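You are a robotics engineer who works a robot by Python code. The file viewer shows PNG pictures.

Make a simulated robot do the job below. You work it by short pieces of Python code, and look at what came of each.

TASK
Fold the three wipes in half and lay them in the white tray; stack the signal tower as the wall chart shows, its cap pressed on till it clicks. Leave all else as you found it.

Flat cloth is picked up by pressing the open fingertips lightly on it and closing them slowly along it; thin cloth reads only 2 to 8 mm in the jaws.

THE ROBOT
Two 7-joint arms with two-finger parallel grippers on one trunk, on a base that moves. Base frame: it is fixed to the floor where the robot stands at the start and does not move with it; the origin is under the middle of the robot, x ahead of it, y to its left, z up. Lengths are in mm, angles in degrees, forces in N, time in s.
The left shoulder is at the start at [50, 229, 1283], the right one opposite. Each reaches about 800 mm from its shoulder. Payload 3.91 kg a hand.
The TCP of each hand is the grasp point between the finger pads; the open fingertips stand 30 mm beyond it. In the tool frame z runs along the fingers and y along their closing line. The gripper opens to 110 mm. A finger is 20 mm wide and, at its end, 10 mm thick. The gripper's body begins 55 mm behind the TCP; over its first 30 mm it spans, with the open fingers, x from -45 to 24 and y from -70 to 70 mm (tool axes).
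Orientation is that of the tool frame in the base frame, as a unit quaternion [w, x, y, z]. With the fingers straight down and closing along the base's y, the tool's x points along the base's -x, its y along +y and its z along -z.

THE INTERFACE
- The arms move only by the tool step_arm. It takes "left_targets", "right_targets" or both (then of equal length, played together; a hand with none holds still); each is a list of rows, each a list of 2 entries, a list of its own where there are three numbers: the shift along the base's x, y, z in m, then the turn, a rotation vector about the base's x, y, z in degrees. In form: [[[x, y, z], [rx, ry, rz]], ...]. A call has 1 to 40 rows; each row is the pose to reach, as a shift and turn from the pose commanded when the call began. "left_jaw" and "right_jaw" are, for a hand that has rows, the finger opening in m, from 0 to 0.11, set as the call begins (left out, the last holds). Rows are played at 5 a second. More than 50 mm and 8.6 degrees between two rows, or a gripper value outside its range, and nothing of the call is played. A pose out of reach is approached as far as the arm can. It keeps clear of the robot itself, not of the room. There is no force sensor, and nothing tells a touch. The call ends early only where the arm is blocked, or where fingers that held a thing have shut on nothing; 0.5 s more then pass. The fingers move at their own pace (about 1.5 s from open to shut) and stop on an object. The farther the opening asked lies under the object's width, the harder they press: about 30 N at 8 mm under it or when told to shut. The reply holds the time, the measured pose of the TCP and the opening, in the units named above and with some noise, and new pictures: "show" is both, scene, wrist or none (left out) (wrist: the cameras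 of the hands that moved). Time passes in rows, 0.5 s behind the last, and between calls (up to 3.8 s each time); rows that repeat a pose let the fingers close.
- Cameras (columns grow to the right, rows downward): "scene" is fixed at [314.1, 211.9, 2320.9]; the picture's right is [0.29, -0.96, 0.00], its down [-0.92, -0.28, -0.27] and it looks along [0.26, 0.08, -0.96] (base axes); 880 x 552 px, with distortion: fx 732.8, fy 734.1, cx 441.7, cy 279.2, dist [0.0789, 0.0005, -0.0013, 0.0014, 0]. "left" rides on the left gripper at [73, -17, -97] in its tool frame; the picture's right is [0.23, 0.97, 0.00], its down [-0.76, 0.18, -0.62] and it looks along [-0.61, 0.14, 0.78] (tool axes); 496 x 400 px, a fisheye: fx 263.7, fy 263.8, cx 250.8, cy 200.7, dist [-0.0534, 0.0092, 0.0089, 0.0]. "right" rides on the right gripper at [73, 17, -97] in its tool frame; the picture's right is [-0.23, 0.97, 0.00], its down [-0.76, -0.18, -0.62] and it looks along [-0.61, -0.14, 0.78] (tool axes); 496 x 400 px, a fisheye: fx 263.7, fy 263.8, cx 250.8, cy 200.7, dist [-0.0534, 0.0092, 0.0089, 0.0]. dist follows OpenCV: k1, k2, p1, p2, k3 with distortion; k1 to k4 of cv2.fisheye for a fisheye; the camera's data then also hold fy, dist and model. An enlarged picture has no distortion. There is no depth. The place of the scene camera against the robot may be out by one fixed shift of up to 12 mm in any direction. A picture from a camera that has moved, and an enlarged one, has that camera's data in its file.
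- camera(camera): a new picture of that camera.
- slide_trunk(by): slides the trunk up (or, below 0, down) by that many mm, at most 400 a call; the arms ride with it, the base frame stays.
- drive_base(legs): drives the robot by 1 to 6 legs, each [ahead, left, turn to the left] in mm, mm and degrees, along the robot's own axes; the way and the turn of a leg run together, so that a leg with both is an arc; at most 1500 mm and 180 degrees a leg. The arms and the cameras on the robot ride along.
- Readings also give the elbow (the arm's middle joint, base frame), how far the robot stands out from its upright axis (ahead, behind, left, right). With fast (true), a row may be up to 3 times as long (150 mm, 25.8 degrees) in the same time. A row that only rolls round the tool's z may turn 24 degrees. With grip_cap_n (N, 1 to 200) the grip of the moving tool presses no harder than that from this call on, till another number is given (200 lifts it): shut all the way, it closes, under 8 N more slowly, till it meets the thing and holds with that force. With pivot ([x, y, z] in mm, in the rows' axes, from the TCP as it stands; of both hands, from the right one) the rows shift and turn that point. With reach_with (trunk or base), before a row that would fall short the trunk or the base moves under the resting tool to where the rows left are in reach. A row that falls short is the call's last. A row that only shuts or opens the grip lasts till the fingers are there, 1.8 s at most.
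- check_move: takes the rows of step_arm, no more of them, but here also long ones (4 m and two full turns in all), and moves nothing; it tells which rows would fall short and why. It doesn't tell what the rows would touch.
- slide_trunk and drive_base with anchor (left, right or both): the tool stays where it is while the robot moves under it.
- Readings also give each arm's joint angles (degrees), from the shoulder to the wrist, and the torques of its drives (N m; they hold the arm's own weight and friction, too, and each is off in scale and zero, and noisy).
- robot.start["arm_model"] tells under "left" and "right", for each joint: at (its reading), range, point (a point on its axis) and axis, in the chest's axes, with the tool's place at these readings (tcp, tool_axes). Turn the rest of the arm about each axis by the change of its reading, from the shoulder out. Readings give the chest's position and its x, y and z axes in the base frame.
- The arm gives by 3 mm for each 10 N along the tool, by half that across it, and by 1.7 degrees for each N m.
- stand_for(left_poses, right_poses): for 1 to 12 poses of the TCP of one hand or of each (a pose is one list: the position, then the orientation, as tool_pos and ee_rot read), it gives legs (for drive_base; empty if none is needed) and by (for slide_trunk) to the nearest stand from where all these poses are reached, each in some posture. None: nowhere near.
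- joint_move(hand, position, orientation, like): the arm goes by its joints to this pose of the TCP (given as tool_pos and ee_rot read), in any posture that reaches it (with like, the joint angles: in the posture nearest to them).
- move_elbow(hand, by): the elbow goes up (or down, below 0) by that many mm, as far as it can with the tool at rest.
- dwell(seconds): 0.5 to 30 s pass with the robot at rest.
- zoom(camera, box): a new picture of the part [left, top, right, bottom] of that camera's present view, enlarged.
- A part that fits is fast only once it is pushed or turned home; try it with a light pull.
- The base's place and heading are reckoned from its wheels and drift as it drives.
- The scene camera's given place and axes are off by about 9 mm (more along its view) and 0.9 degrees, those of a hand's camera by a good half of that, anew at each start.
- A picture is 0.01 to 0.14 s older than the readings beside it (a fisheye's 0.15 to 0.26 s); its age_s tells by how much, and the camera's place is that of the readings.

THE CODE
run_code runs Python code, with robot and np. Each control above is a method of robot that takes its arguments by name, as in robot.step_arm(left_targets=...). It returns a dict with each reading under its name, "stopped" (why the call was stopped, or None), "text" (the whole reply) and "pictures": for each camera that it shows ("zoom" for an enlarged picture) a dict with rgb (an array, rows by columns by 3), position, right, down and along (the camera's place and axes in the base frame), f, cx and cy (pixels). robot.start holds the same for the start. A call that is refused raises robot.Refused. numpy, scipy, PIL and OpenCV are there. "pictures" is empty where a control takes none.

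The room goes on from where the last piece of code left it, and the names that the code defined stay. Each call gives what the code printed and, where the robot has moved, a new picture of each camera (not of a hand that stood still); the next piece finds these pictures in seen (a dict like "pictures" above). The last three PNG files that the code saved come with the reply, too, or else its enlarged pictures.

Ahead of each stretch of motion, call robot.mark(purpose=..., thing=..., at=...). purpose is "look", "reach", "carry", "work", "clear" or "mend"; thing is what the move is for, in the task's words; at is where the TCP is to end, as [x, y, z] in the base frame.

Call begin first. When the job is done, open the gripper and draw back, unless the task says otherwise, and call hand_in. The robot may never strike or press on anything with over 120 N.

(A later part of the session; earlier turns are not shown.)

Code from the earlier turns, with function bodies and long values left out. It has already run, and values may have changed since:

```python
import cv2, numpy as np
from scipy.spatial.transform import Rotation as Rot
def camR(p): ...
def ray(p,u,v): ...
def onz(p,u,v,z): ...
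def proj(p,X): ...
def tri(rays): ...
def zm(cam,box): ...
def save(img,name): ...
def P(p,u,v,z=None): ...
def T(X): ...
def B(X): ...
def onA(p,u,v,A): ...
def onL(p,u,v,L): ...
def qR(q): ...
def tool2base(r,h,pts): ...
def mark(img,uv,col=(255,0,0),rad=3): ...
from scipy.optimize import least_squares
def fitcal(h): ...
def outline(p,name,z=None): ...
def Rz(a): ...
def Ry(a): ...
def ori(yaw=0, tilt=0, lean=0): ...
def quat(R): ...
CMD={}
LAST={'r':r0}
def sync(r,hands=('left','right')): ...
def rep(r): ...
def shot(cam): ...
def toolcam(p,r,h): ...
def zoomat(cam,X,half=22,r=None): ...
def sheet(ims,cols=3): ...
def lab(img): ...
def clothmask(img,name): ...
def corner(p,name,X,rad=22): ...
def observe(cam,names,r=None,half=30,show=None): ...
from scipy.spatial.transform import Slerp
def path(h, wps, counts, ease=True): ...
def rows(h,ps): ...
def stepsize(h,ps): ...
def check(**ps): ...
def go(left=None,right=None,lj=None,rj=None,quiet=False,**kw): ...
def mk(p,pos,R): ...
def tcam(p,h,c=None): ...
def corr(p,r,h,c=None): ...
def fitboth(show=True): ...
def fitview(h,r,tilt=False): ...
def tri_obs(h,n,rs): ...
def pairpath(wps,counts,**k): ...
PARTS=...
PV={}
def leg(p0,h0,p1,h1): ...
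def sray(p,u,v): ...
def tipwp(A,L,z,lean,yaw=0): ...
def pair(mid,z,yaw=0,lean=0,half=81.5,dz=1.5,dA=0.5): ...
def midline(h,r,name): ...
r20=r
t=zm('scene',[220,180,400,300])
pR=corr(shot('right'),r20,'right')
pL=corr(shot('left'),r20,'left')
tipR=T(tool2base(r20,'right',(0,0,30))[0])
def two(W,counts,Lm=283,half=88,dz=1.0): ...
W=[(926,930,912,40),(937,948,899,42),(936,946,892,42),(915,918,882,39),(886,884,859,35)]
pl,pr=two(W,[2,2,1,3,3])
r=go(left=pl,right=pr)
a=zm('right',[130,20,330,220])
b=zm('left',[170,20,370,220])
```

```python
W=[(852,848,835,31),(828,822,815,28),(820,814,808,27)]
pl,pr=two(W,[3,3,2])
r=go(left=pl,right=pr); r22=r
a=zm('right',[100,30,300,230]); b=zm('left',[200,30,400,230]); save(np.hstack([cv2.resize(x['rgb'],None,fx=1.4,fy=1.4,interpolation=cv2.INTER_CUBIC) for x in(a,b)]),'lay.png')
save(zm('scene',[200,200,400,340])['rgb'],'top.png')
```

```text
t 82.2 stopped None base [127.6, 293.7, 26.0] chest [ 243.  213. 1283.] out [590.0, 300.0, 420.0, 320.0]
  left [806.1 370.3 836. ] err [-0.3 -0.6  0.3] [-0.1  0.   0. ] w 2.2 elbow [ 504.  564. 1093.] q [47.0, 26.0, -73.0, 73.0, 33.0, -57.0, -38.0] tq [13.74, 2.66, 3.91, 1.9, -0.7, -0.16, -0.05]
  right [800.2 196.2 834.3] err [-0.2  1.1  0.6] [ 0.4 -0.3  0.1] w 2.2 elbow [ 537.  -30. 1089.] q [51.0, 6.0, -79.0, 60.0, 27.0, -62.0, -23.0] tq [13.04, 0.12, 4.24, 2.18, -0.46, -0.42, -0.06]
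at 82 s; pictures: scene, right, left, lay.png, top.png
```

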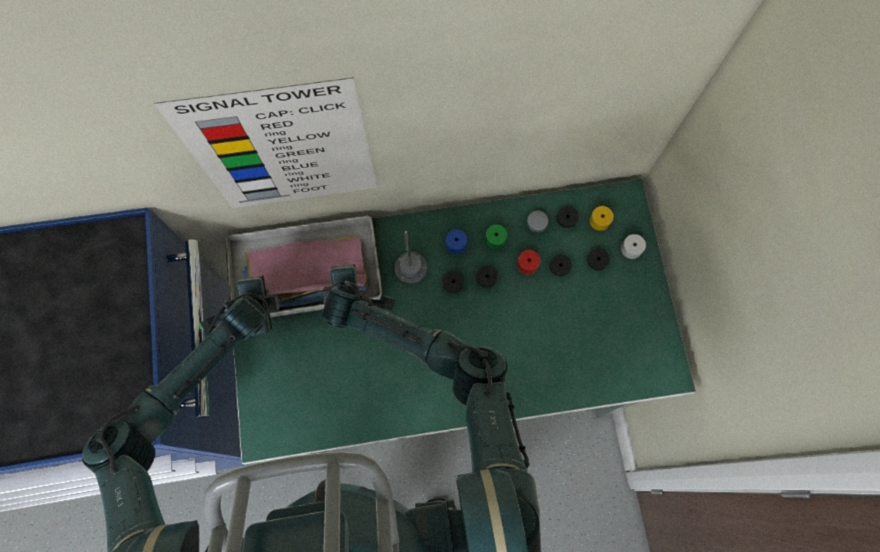

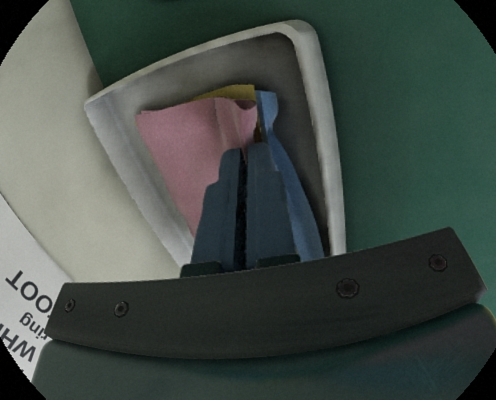

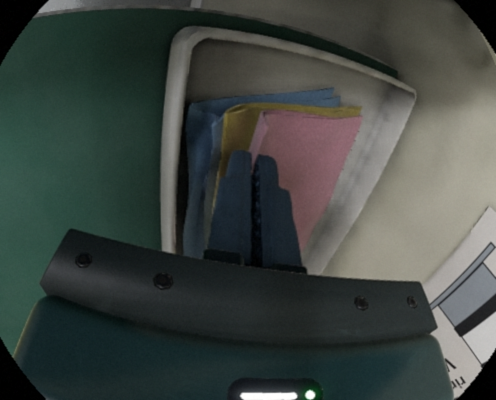

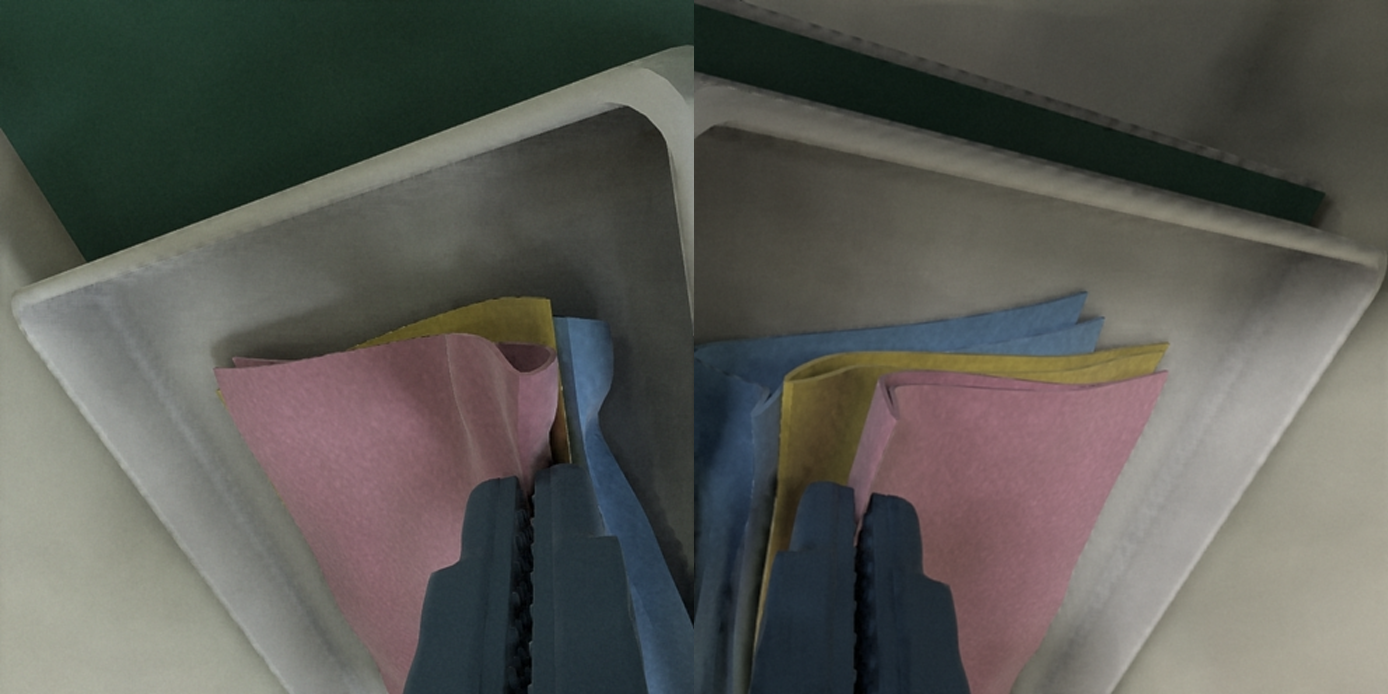

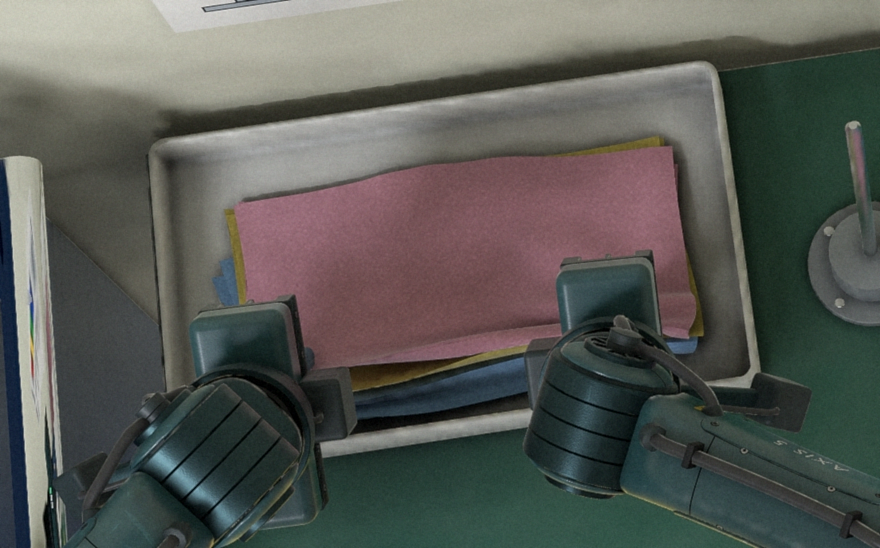

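```python
robot.mark(purpose='clear',thing='pink wipe',at=B([765,283,895]).round().tolist())
W=[(820,814,808,27),(819,813,809,27),(805,800,830,27),(775,772,868,22)]
pl,pr=two(W,[1,2,2,3])
r=go(left=pl,right=pr,lj=24,rj=24); r23=r
a=zm('right',[110,30,310,230]); b=zm('left',[200,30,400,230]); save(np.hstack([cv2.resize(x['rgb'],None,fx=1.4,fy=1.4,interpolation=cv2.INTER_CUBIC) for x in(a,b)]),'lay.png')
```

```text
t 84.8 stopped None base [127.6, 293.7, 26.0] chest [ 243.  213. 1284.] out [560.0, 300.0, 460.0, 350.0]
  left [763.6 371.2 896.9] err [-0.2  0.2  0.1] [-0.1 -0.3  0.1] w 24.1 elbow [ 499.  600. 1114.] q [50.0, 34.0, -72.0, 91.0, 39.0, -71.0, -34.0] tq [13.07, 0.4, 3.99, 2.16, -0.49, 0.21, -0.09]
  right [760.9 195.  895.2] err [ 0.1 -0.1  0.4] [-0.1 -0.1 -0. ] w 24.1 elbow [ 541.  -64. 1101.] q [53.0, 13.0, -77.0, 79.0, 33.0, -77.0, -23.0] tq [12.26, -2.14, 5.02, 3.09, -0.33, 0.22, -0.07]
at 85 s; pictures: scene, right, left, lay.png
```

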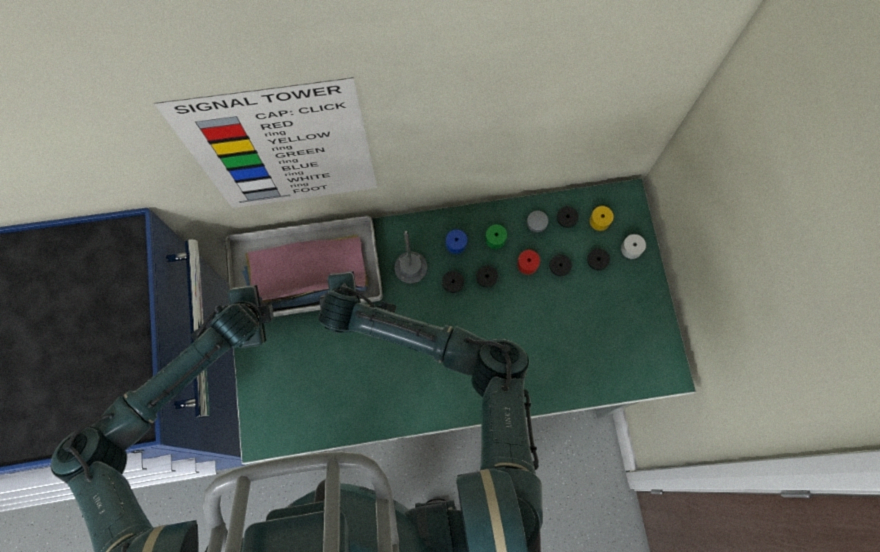

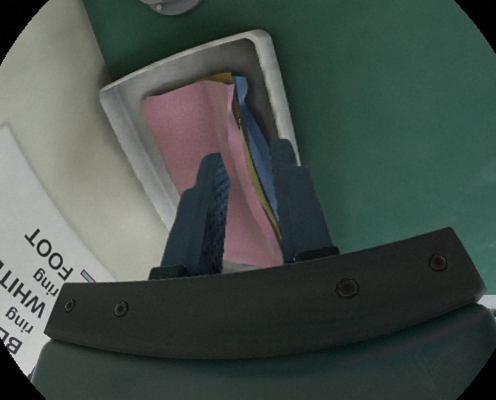

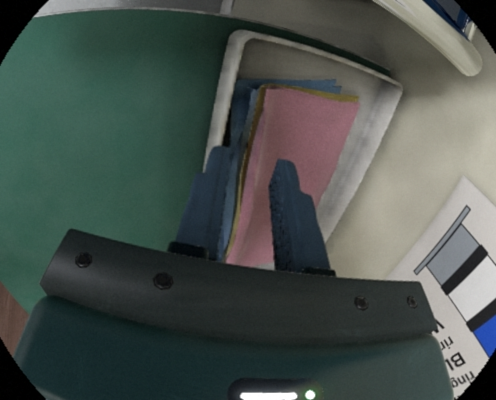

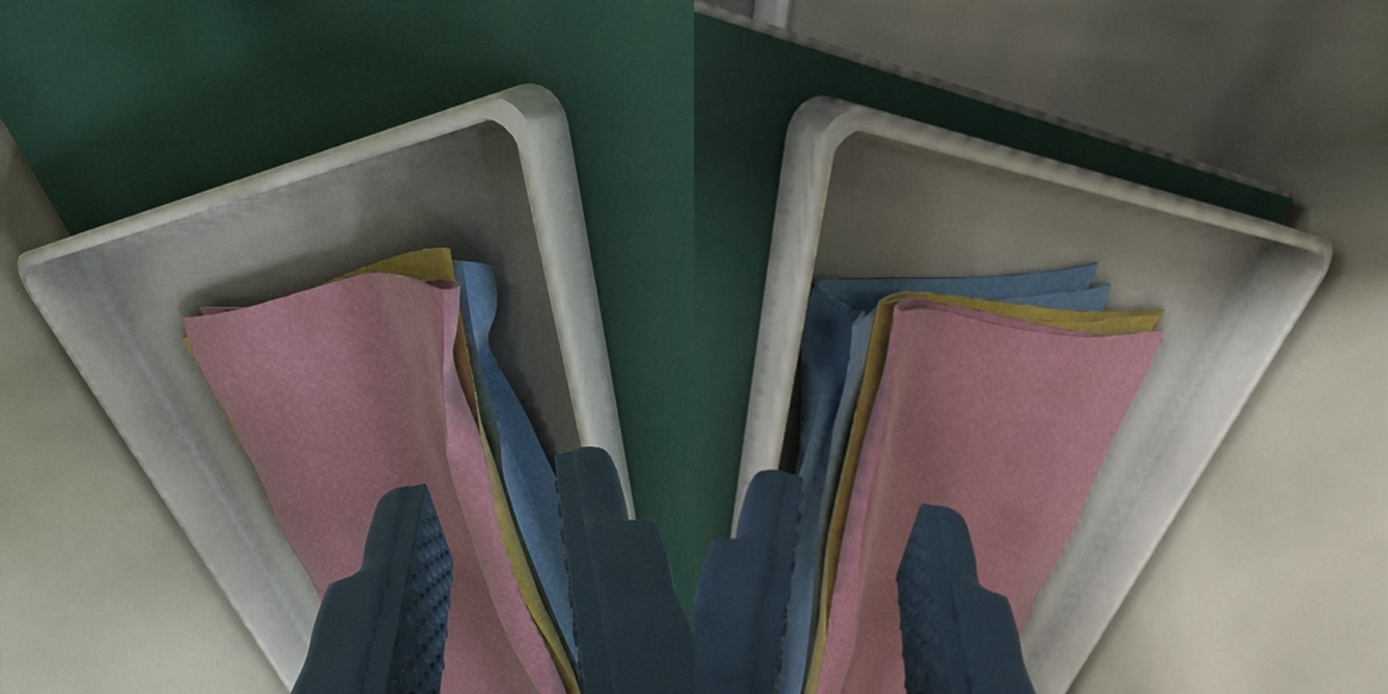

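```python
from scipy.ndimage import map_coordinates
def frame(ax):
    ax=ax/np.linalg.norm(ax); u=np.cross(ax,[0.3,0.9,0.1]);u/=np.linalg.norm(u); return ax,u,np.cross(ax,u)
def circ(c,ax,r,n=72):
    ax,u,v=frame(ax); t=np.linspace(0,2*np.pi,n,endpoint=False)
    N=np.outer(np.cos(t),u)+np.outer(np.sin(t),v); return c+r*N,np.cross(ax,N),N
def cyl_pts(p,c,ax,r,h,rh,n=72,ns=8):
    # c: centre of the top face (base frame); returns points, tangents, visibility, kind
    ax=ax/np.linalg.norm(ax); o=np.array(p['position'],float)
    top=(o-c)@ax>0; bot=(o-(c-h*ax))@ax<0
    X=[];Tn=[];V=[];K=[]
    for k,cc,face in((0,c,top),(1,c-h*ax,bot)):
        x,t,N=circ(cc,ax,r,n); d=o-x; f=(d*N).sum(1)/np.linalg.norm(d,axis=1)
        X.append(x);Tn.append(t);V.append(np.full(n,True) if face else f>0.12);K+= [k]*n
    for k,cc,face in((2,c,top),(4,c-h*ax,bot)):
        x,t,N=circ(cc,ax,max(rh,0.1),24); X.append(x);Tn.append(t);V.append(np.full(24,face and rh>0));K+=[k]*24
    d=o-c; d-=ax*(d@ax); D=np.linalg.norm(d); d/=D; s=np.cross(ax,d); co=r/D
    for sg in(-1,1):
        b=c+r*(co*d+sg*np.sqrt(1-co*co)*s); X.append(b-np.outer(np.linspace(.12,.88,ns)*h,ax));Tn.append(np.tile(ax,(ns,1)));V.append(np.full(ns,True));K+=[3]*ns
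    return np.vstack(X),np.vstack(Tn),np.concatenate(V),np.array(K)
def edge_search(p,L,X,Tn,rng,minmag=1.0):
    uv=proj(p,X); t=proj(p,X+0.05*Tn)-uv; t/=np.linalg.norm(t,axis=1)[:,None]+1e-12; nr=np.stack([-t[:,1],t[:,0]],1)
    s=np.arange(-rng-1,rng+1.01,0.5); prof=0
    for k in(-2,0,2):
        q=uv[:,None]+s[None,:,None]*nr[:,None]+k*t[:,None]
        prof=prof+np.stack([map_coordinates(L[...,c],[q[...,1],q[...,0]],order=1,mode='nearest') for c in range(3)],-1)/3
    g=np.linalg.norm(prof[:,4:]-prof[:,:-4],axis=-1)/2; sm=s[2:-2]
    gw=g*np.exp(-0.5*(sm/(1.2*rng))**2); i=np.clip(gw.argmax(1),1,len(sm)-2); a=np.arange(len(X))
    den=g[a,i-1]-2*g[a,i]+g[a,i+1]; off=np.clip(0.5*(g[a,i-1]-g[a,i+1])/np.where(abs(den)>1e-6,den,-1),-1,1)*0.5
    hh,ww=L.shape[:2]; ok=(g[a,i]>minmag)&(uv[:,0]>4)&(uv[:,1]>4)&(uv[:,0]<ww-5)&(uv[:,1]<hh-5)
    return uv+(sm[i]+off)[:,None]*nr,nr,ok
def labf(img):
    f=cv2.GaussianBlur(img.astype(np.float32)/255,(0,0),1.1); return cv2.cvtColor(f,cv2.COLOR_RGB2LAB)*2.2
def fit_model(views,model,x0,sig,rngs=(25,14,8,4,3),masks=None,minmag=1.0):
    # model(x,p,i)->(X,T,V,K)
    x0=np.array(x0,float); x=x0.copy(); sig=np.array(sig,float); Ls=[labf(p['rgb']) for p in views]
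    for rng in rngs:
        D=[]
        for i,(p,L) in enumerate(zip(views,Ls)):
            X,Tn,V,K=model(x,p,i); q,nr,ok=edge_search(p,L,X,Tn,rng,minmag); ok&=V
            if masks is not None: ok&=masks(x,p,i,X,K)
            D.append((q,nr,ok))
        def res(y,raw=False):
            e=np.concatenate([((proj(p,model(y,p,i)[0])-q)*nr).sum(1)[ok] for i,(p,(q,nr,ok)) in enumerate(zip(views,D))])
            if raw: return e
            sc=max(rng/5,0.7); return np.r_[np.sign(e)*sc*np.sqrt(np.log1p((e/sc)**2))/max(1,rng/6),(y-x0)/sig]
        s=least_squares(res,x,x_scale=np.minimum(sig,1)); x=s.x
    e=res(x,True); ims=[]
    for i,(p,(q,nr,ok)) in enumerate(zip(views,D)): ims.append(mark(p['rgb'],proj(p,model(x,p,i)[0])[ok],(255,0,255),1))
    return x,(len(e),round(float(np.median(abs(e))),2),round(float((abs(e)<1.5).mean()),2)),ims
UP=np.array([0,0,1.])
def hole_init(p,Xg,z):
    # darkest small blob near the guess
    uv=proj(p,B([*Xg,z]))[0]; g=cv2.cvtColor(p['rgb'],cv2.COLOR_RGB2GRAY).astype(np.float32)+3
    d=np.linalg.norm(B([*Xg,z])-p['position']); s=p['f']*3.0/d
    R=np.log(cv2.GaussianBlur(g,(0,0),s*0.7))-np.log(cv2.GaussianBlur(g,(0,0),s*2))
    yy,xx=np.mgrid[:g.shape[0],:g.shape[1]]; R[np.hypot(xx-uv[0],yy-uv[1])>p['f']*12/d]=0
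    v,u=np.unravel_index(R.argmin(),R.shape); return T(onz(p,u,v,z))[:2]
ims=[]
for key,zt,h0 in((('left','r1',7),781.5,9),(('left','r2',7),781.5,9),(('right','r2',17),777.5,9),(('right','r1',17),777.5,9),(('left','blue',7),781.5,32),(('left','green',7),781.5,32),(('right','red',7),779.5,32),(('right','white',7),779.5,32),(('right','cap',7),779.5,16),(('left','cap',7),781.5,16)):
    z,rr=PV[key]; p=corr(z,rr,key[0]); n=key[1]
    xy=hole_init(p,PARTS[n],zt+h0) if n!='cap' else (np.array(PARTS[n])+([0,0] if key[0]=='right' else [0,-3]))
    x,q,im=fit_model([p],lambda x,p,i:cyl_pts(p,B([x[0],x[1],zt+x[3]]),UP,x[2],x[3],x[4] if n!='cap' else 0),[*xy,23.5,h0,4.5],[10,10,3,5,2])
    print(key,x,q); ims+=im
save(sheet(ims[:6],3),'fit1.png');save(sheet(ims[6:],3),'fit2.png')
```

```text
('left', 'r1', 7) [792.21 -35.08  23.87   8.9    4.54] (139, 0.13, 1.0)
('left', 'r2', 7) [ 792.03 -110.2    23.89    8.88    4.52] (141, 0.12, 0.99)
('right', 'r2', 17) [ 789.48 -103.76   23.62    8.87    4.51] (142, 0.25, 0.99)
('right', 'r1', 17) [788.29 -29.    23.72   8.92   4.52] (143, 0.23, 0.99)
('left', 'blue', 7) [878.53 -57.09  22.98  29.88   4.46] (142, 0.1, 0.97)
('left', 'green', 7) [ 875.5  -145.08   22.95   29.9     4.47] (143, 0.09, 0.99)
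('right', 'red', 7) [ 806.01 -194.14   22.83   29.81    4.48] (142, 0.11, 0.98)
('right', 'white', 7) [ 807.64 -424.65   22.75   29.73    4.42] (143, 0.09, 1.0)
('right', 'cap', 7) [ 898.19 -231.93   22.78   14.38    4.5 ] (119, 0.25, 0.95)
('left', 'cap', 7) [ 898.35 -244.02   22.95   14.51    4.5 ] (119, 0.25, 0.97)
at 85 s; pictures: fit1.png, fit2.png
```

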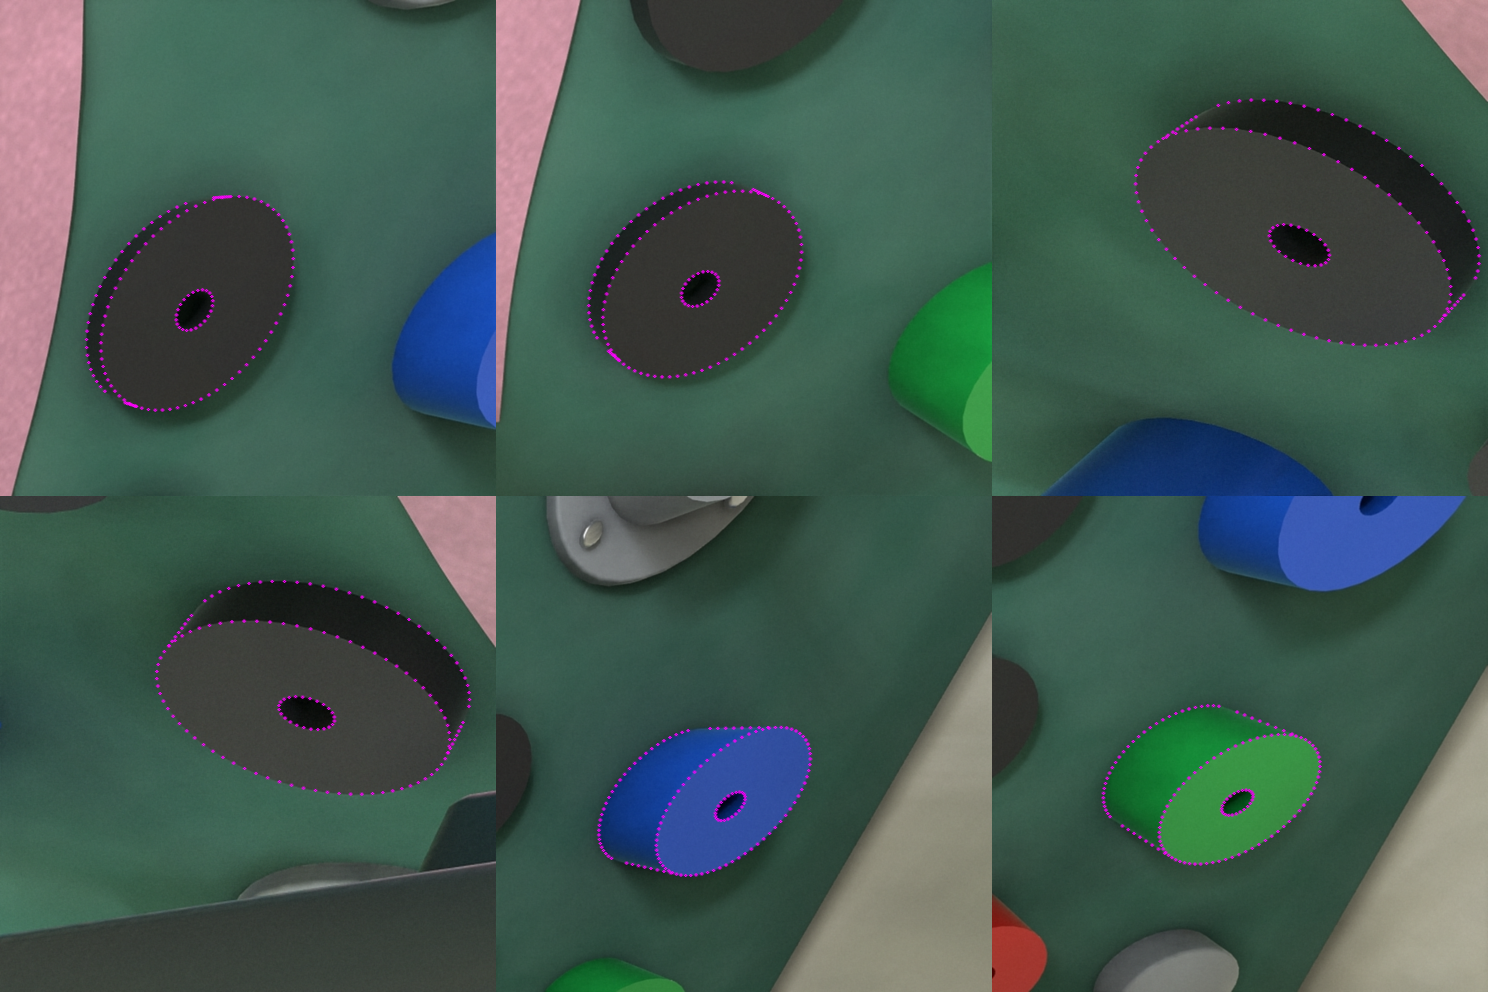

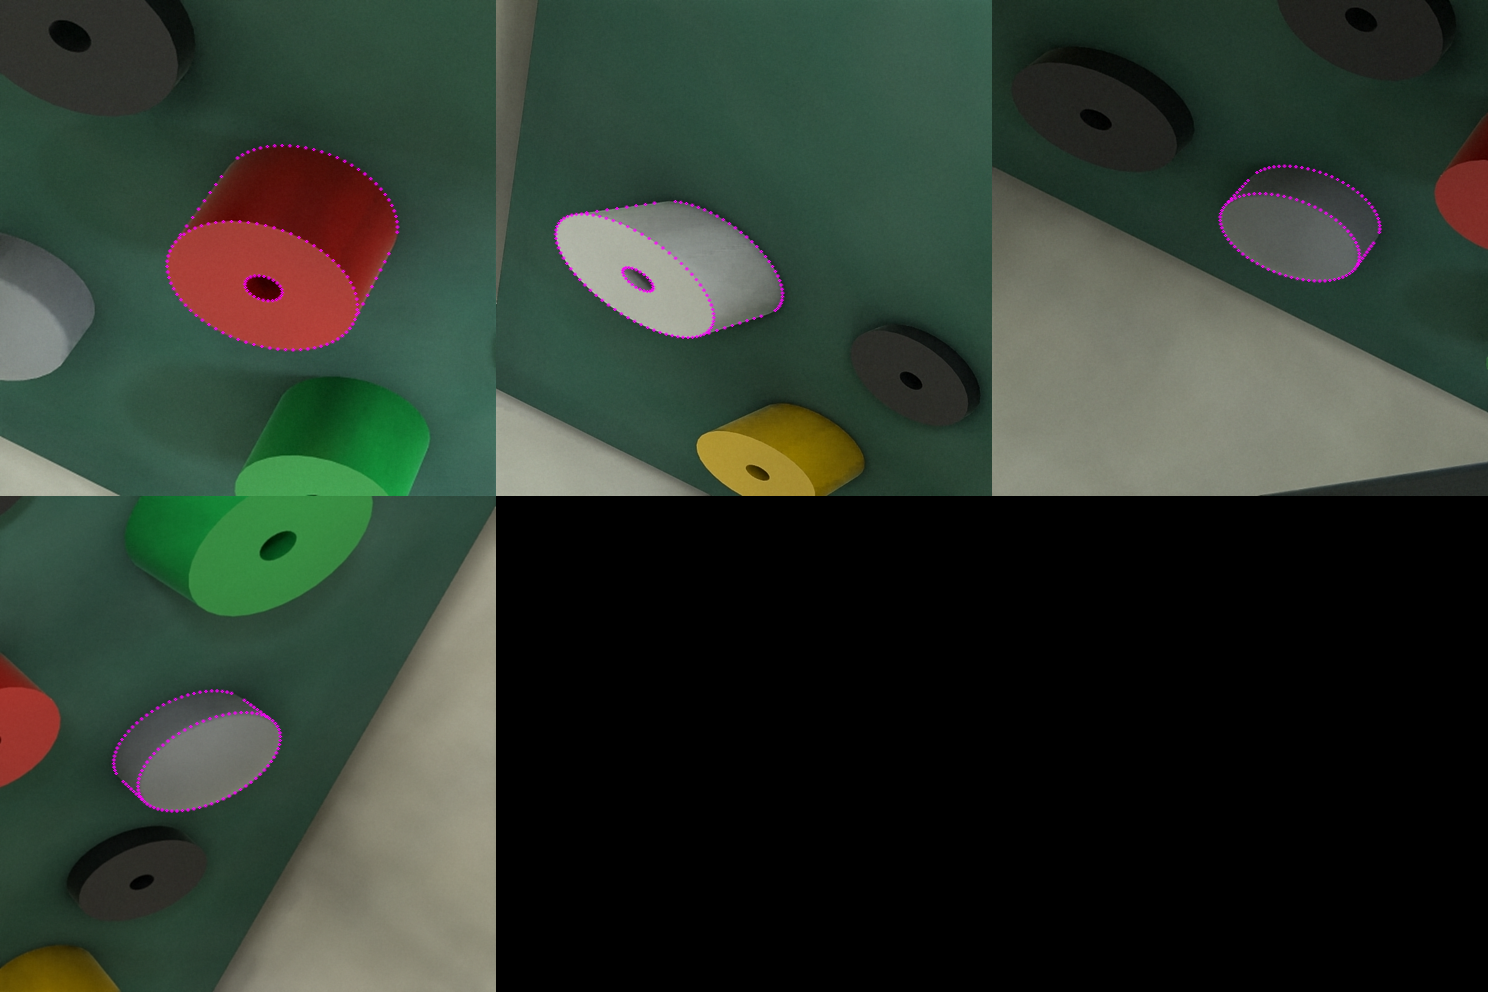

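```python
robot.mark(purpose='reach',thing='ring',at=B([776,-30,812]).round().tolist())
r=robot.drive_base(legs=[[-1.0,-170.0,0.0]]); sync(r); rep(r); r24=r
```

```text
t 86.8 stopped None base [206.1, 142.8, 26.2] chest [ 243.   40. 1284.] out [560.0, 300.0, 460.0, 350.0]
  left [762.8 199.9 897.7] err [0. 0. 0.] [0. 0. 0.] w 24.1 elbow [ 498.  429. 1115.] q [50.0, 34.0, -72.0, 91.0, 39.0, -71.0, -34.0] tq [12.76, 1.64, 4.37, 2.31, -0.47, 0.07, 0.0]
  right [760.5  23.7 894.8] err [0. 0. 0.] [0. 0. 0.] w 24.1 elbow [ 542. -235. 1101.] q [53.0, 13.0, -77.0, 79.0, 33.0, -77.0, -23.0] tq [12.42, -1.87, 5.1, 3.46, -0.25, 0.14, -0.03]
at 87 s; pictures: scene, right, left
```

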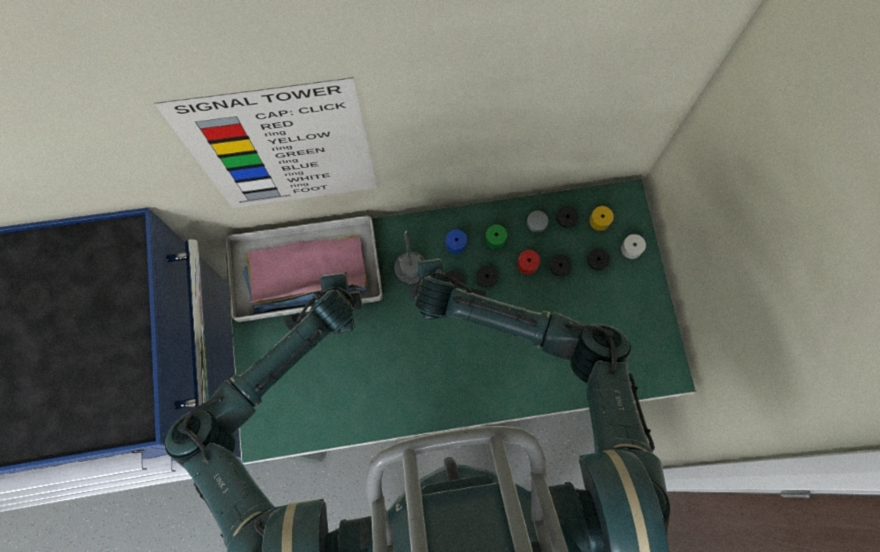

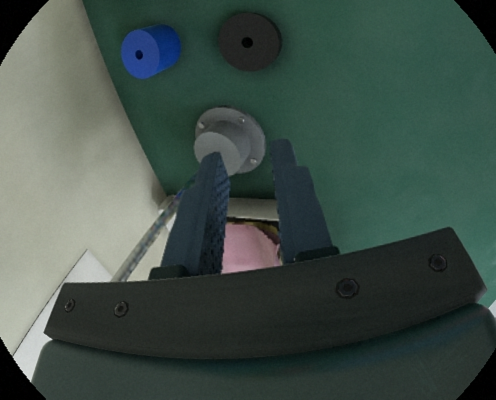

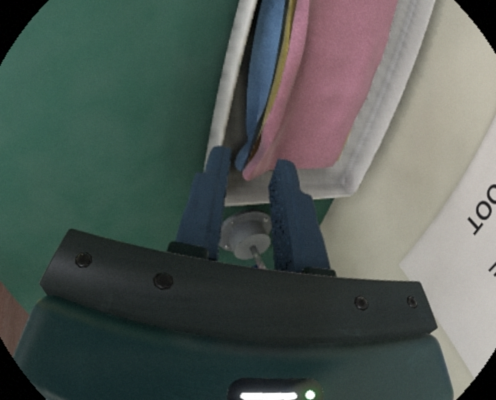

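```python
DIM=dict(ring=(24,9,4.5),mod=(23,30,4.5),cap=(23,14.5,0))
def kind(n): return 'ring' if n[0]=='r' and n!='red' else ('cap' if n=='cap' else 'mod')
def zoomfit(h,X,R,r=None):
    r=LAST['r'] if r is None else r
    p=corr(shot(h),r,h); d=np.linalg.norm(B(X)-p['position']); half=int(np.clip(263*R/d,20,130))
    u,v=proj(p,B(X))[0]; u=np.clip(u,half,496-half); v=np.clip(v,half,400-half)
    z=zm(h,[round(u)-half,round(v)-half,round(u)+half,round(v)+half]); return corr(z,r,h)
def locate(n,h='right',zt=778,r=None,guess=None,usehole=True):
    R,hh,rh=DIM[kind(n)]; g=PARTS[n] if guess is None else guess
    p=zoomfit(h,(*g,zt+hh/2),42,r)
    xy=hole_init(p,g,zt+hh) if (rh and usehole) else g
    x,q,im=fit_model([p],lambda x,p,i:cyl_pts(p,B([x[0],x[1],x[2]+hh]),UP,R,hh,rh),[*xy,zt],[8,8,4])
    print(h,n,'A,L,table z',x,q); return x,im[0]
PARTS.update(white=(807,-425),r4=(792,-350),r3=(791,-266),red=(806,-195),r2=(789.5,-104),r1=(788.5,-29),blue=(875,-51),green=(873,-138),cap=(898,-233),r5=(899,-302),yellow=(879,-372))
x1,i1=locate('r1'); x2,i2=locate('blue')
p=zoomfit('right',(835,58,800),55)
def footmodel(x,p,i):
    a=cyl_pts(p,B([x[0],x[1],x[2]+x[3]]),UP,23,x[3]-x[5],0); b=cyl_pts(p,B([x[0],x[1],x[2]+x[5]]),UP,x[4],x[5],0)
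    return [np.concatenate([u,v]) for u,v in zip(a,b)]
xf,q,i3=fit_model([p],footmodel,[833,60,778,34,37,5],[8,8,0.5,5,3,2]); print(xf,q)
save(sheet([i1,i2,i3[0]]),'fit.png')
TILT=45
def grasp(Pb,yaw=0,lift=2.0,tilt=TILT):
    # Pb: centre of the part's bottom face; the fingertips' lowest corners stand 'lift' above it, beside its axis
    R=ori(yaw,tilt); return T(B(np.array(Pb,float)+[0,0,lift])-R@[10,0,30]),R
print(grasp((788.5,-29,778))[0])
def chk(h,wps): 
    r=robot.check_move(**{h+'_targets':rows(h,[(B(p),R) for p,R in wps])}); print(r['text'])
seq=[grasp((760,-29,830)),grasp((788,-29,778)),grasp((835,-20,1030)),grasp((835,58,1030)),grasp((835,58,813))]
for n,y in(('white',-15),('r4',-10),('yellow',-10),('r5',-10),('cap',0),('green',0),('blue',0)): seq+=[grasp((760,-150,880)),grasp((*PARTS[n],778),y)]
chk('right',seq)
OBSP=((765,205,1010),ori(-68,45)); chk('left',[OBSP])
```

```text
right r1 A,L,table z [790.74 -32.3  777.36] (134, 0.21, 1.0)
right blue A,L,table z [877.72 -52.03 777.55] (141, 0.11, 0.98)
[836.74  55.1  777.85  28.06  35.94   4.67] (206, 0.3, 0.94)
[774.36 -29.   808.28]
every row is in reach
every row is in reach
at 87 s; pictures: scene, fit.png
```

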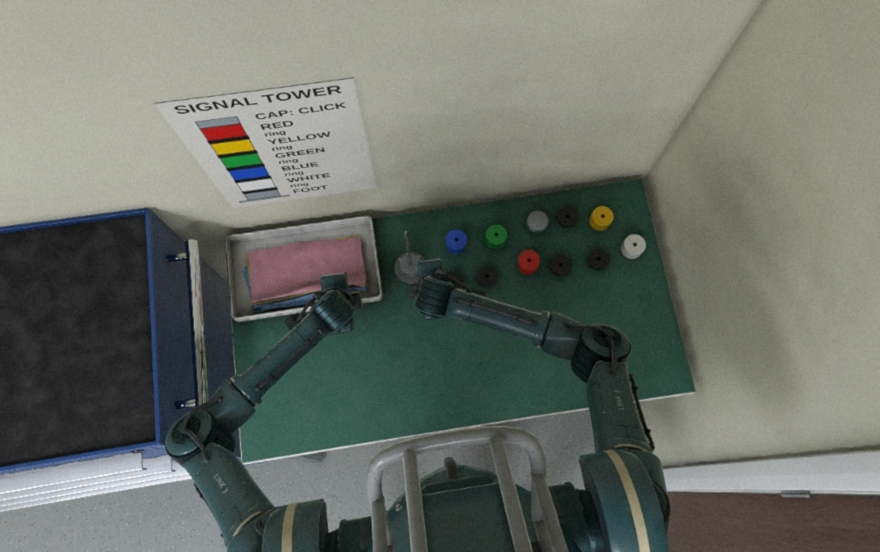

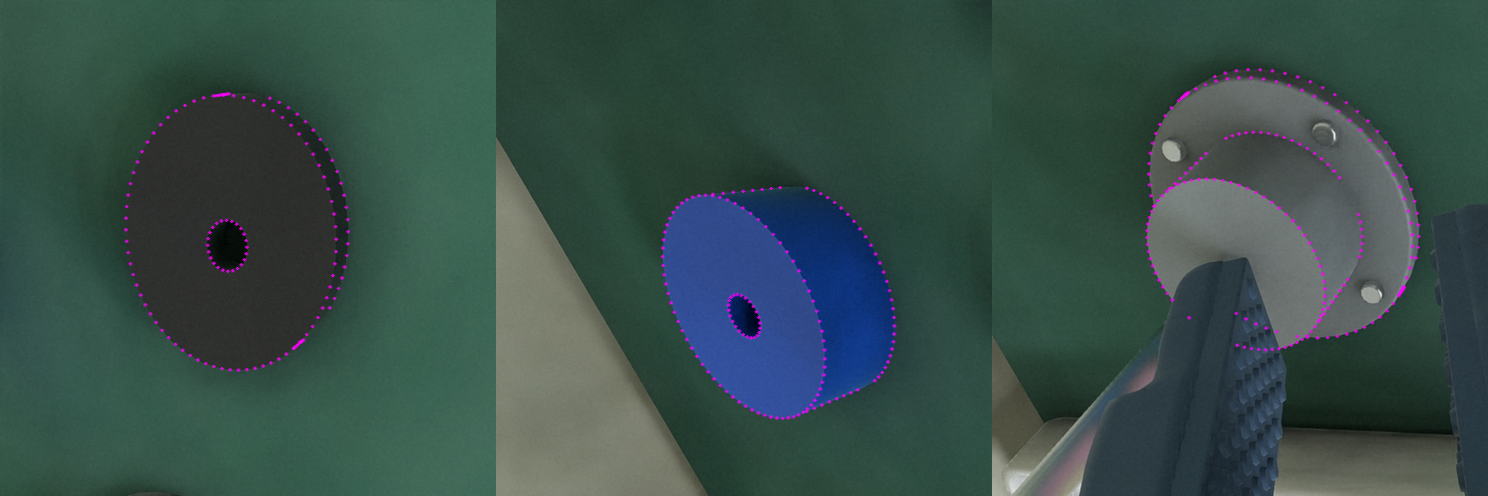

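```python
robot.mark(purpose='reach',thing='ring',at=B(grasp((790.7,-32,777.5))[0]).round().tolist())
hov=grasp((780,-32,777.5+26))
Rm=Slerp([0,1],Rot.from_matrix([CMD['right'][1],hov[1]]))(0.6).as_matrix()
pr=path('right',[((748,-18,878),Rm),hov],[8,6])
OBSP=((786,212,1010),ori(-72,45))
pl=path('left',[OBSP],[14])
check(left=pl,right=pr)
r=go(left=pl,right=pr,lj=100,rj=64); r25=r
```

```text
{'left': (np.float64(10.3), np.float64(4.4)), 'right': (np.float64(10.7), np.float64(6.9))}
every row is in reach
t 90.7 stopped None base [197.8, 141.6, 26.2] chest [ 243.   42. 1283.] out [610.0, 300.0, 500.0, 360.0]
  left [ 785.8  212.4 1009.2] err [-0.2  0.4 -0.8] [ 0.2  0.  -0.1] w 99.6 elbow [ 473.  467. 1126.] q [46.0, 42.0, -48.0, 84.0, 91.0, -64.0, -50.0] tq [12.65, 2.6, 4.46, 2.37, 0.27, 0.45, -0.05]
  right [765.6 -30.6 834.5] err [-0.3  1.4  0.7] [0.  0.3 0.1] w 64.3 elbow [ 425. -246. 1008.] q [23.0, 14.0, -53.0, 82.0, -11.0, -59.0, 60.0] tq [9.73, -0.67, 3.05, 5.54, -0.42, 0.33, -0.11]
at 91 s; pictures: scene, right, left
```

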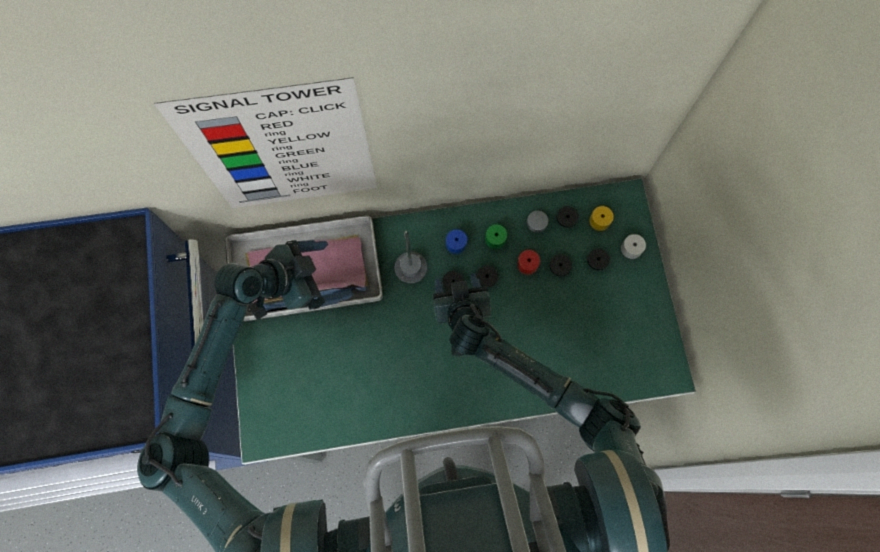

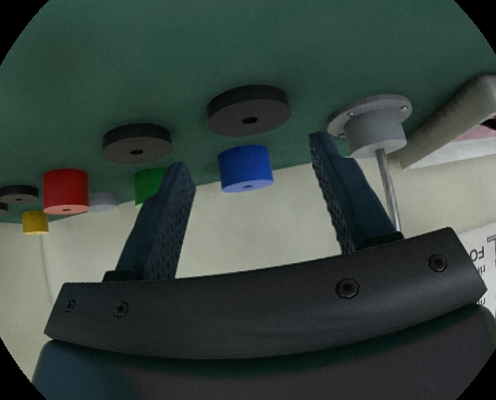

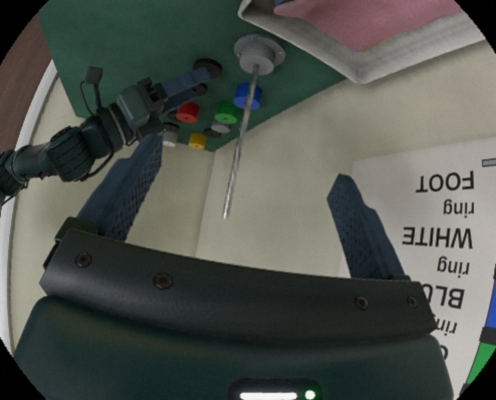

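```python
PARTS['r1']=(790.7,-32);PARTS['r2']=(791,-107);PARTS['blue']=(877.7,-52)
x1,i1=locate('r1',usehole=False); x2,i2=locate('blue',usehole=False); x3,i3=locate('r2',usehole=False)
p=zoomfit('right',(836.7,55,795),50)
xf,q,i4=fit_model([p],footmodel,[836.7,55,778,28,36,4.7],[5,5,3,.2,.1,.2]); print('foot R',xf,q)
p=zoomfit('left',(836.7,55,795),50)
xfl,q,i5=fit_model([p],footmodel,[837,53,780,28,36,4.7],[5,5,3,.2,.1,.2]); print('foot L',xfl,q)
pt=corr(zm('left',[205,185,255,235]),r25,'left')
save(sheet([i1,i2,i3,i4[0],i5[0],pt['rgb']]),'fit.png')
g=corr(zm('left',[60,40,220,200]),r25,'left'); save(cv2.resize(g['rgb'],None,fx=2,fy=2,interpolation=cv2.INTER_CUBIC)[::-1,::-1],'g.png')
```

```text
right r1 A,L,table z [790.72 -26.17 778.6 ] (141, 0.16, 0.96)
right blue A,L,table z [877.7  -46.2  778.73] (143, 0.17, 0.99)
right r2 A,L,table z [ 792.29 -101.75  778.46] (142, 0.15, 0.96)
foot R [837.13  61.21 778.85  28.05  36.06   4.66] (213, 0.29, 0.92)
foot L [838.84  51.09 776.7   28.1   36.05   4.68] (215, 0.33, 0.91)
at 91 s; pictures: fit.png, g.png
```

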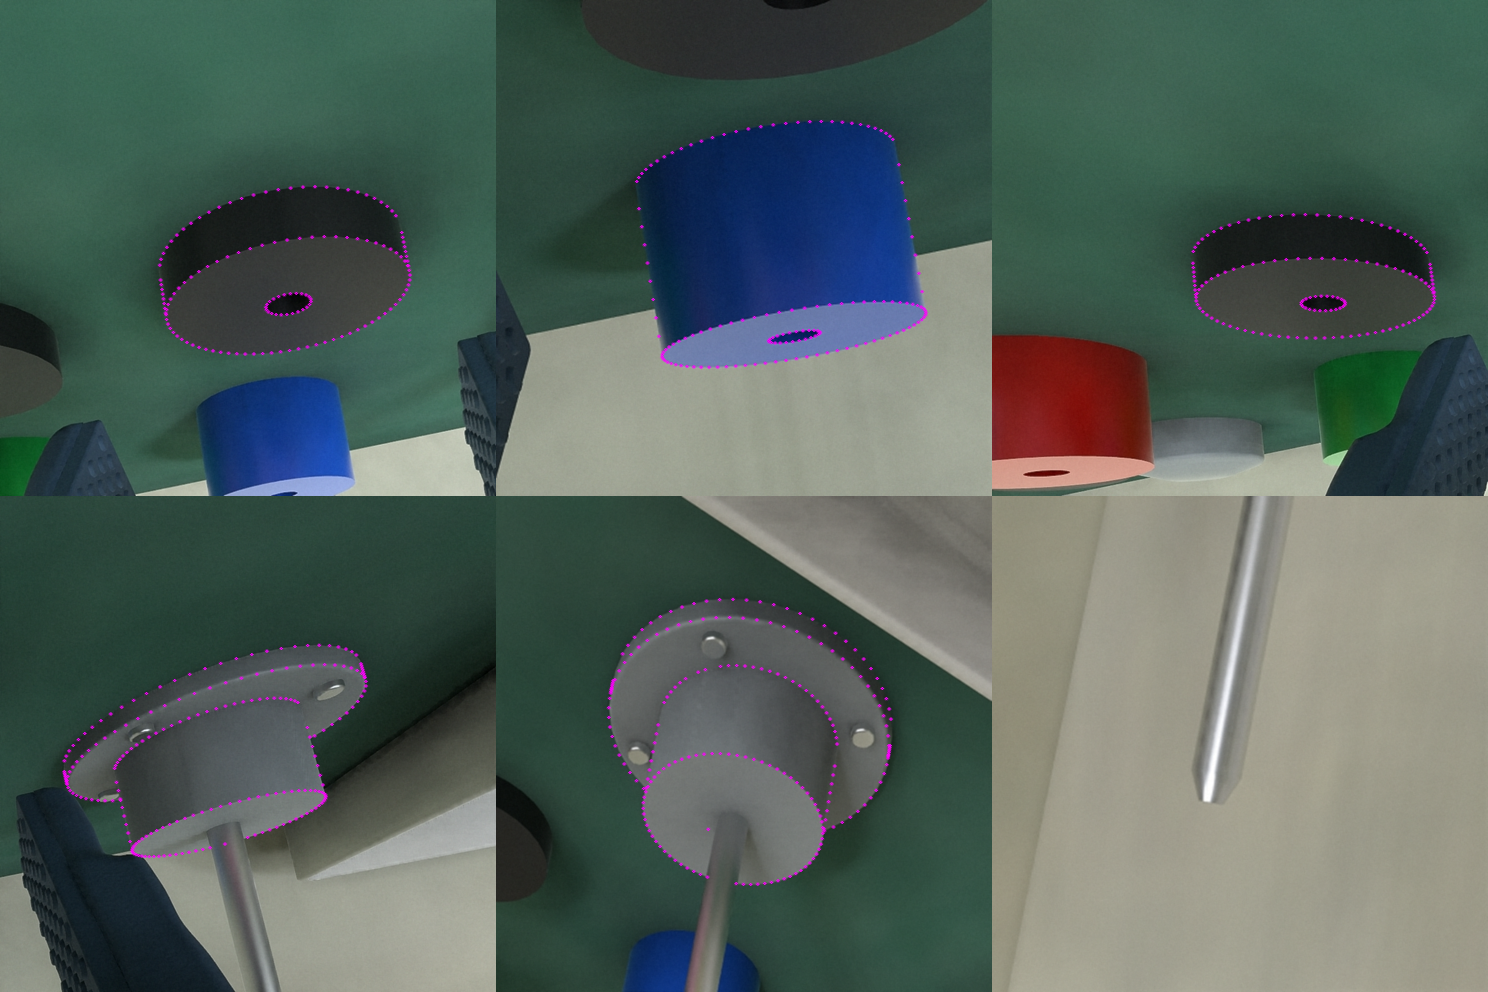

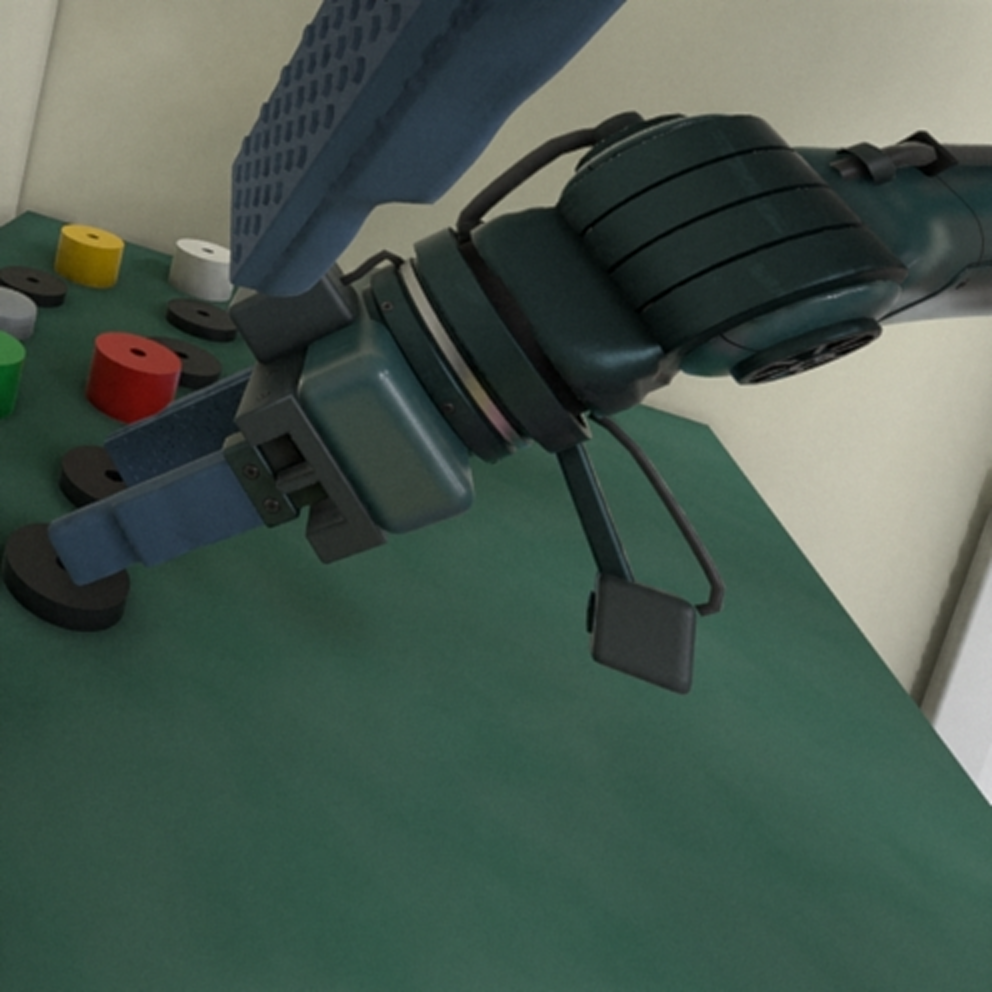

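```python
g=grasp((790.7,-26.4,778.4))
pr=path('right',[(g[0]+[-1,0,9],g[1]),g],[2,3])
r=go(right=pr); r26=r
x1,i1=locate('r1',guess=(790.7,-26.2),usehole=False)
corner_=T(tool2base(r,'right',(10,0,30))[0]); print('corner',corner_,'rel',corner_-x1)
if abs(corner_[0]-x1[0])<2 and abs(corner_[1]-x1[1])<4 and 0.3<corner_[2]-x1[2]<3.2:
    r=go(right=pr[-1:],rj=0,grip_cap_n=15); r27=r
save(i1,'fit.png')
```

```text
t 92.1 stopped None base [197.8, 141.6, 26.2] chest [ 243.   42. 1283.] out [610.0, 300.0, 500.0, 350.0]
  left [ 785.9  212.5 1009.2] err [-0.1  0.5 -0.8] [ 0.2  0.  -0.1] w 99.6 elbow [ 473.  467. 1126.] q [46.0, 42.0, -48.0, 84.0, 91.0, -64.0, -50.0] tq [13.12, 3.18, 4.55, 2.77, 0.32, 0.39, -0.05]
  right [776.7 -25.2 808.8] err [0.2 1.2 0.1] [0.1 0.3 0.3] w 64.3 elbow [ 432. -230. 1008.] q [24.0, 11.0, -53.0, 74.0, -13.0, -53.0, 62.0] tq [10.38, -1.52, 3.24, 4.99, -0.3, 0.37, -0.09]
right r1 A,L,table z [790.8  -26.15 778.11] (141, 0.19, 0.95)
corner [790.7  -25.07 780.44] rel [-0.09  1.08  2.32]
t 93.3 stopped None base [197.8, 141.6, 26.2] chest [ 243.   42. 1283.] out [610.0, 300.0, 500.0, 350.0]
  left [ 785.9  212.5 1009.1] err [-0.1  0.5 -0.9] [ 0.2  0.  -0.1] w 99.6 elbow [ 473.  467. 1126.] q [46.0, 42.0, -48.0, 84.0, 91.0, -64.0, -50.0] tq [12.9, 2.96, 4.51, 2.59, 0.33, 0.39, -0.01]
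  right [776.9 -25.3 808.9] err [0.3 1.1 0.2] [0.1 0.3 0.3] w 47.1 elbow [ 432. -230. 1008.] q [24.0, 11.0, -53.0, 74.0, -13.0, -53.0, 62.0] tq [9.79, -1.87, 2.89, 5.54, -0.49, 0.27, -0.05]
at 93 s; pictures: scene, right, fit.png
```

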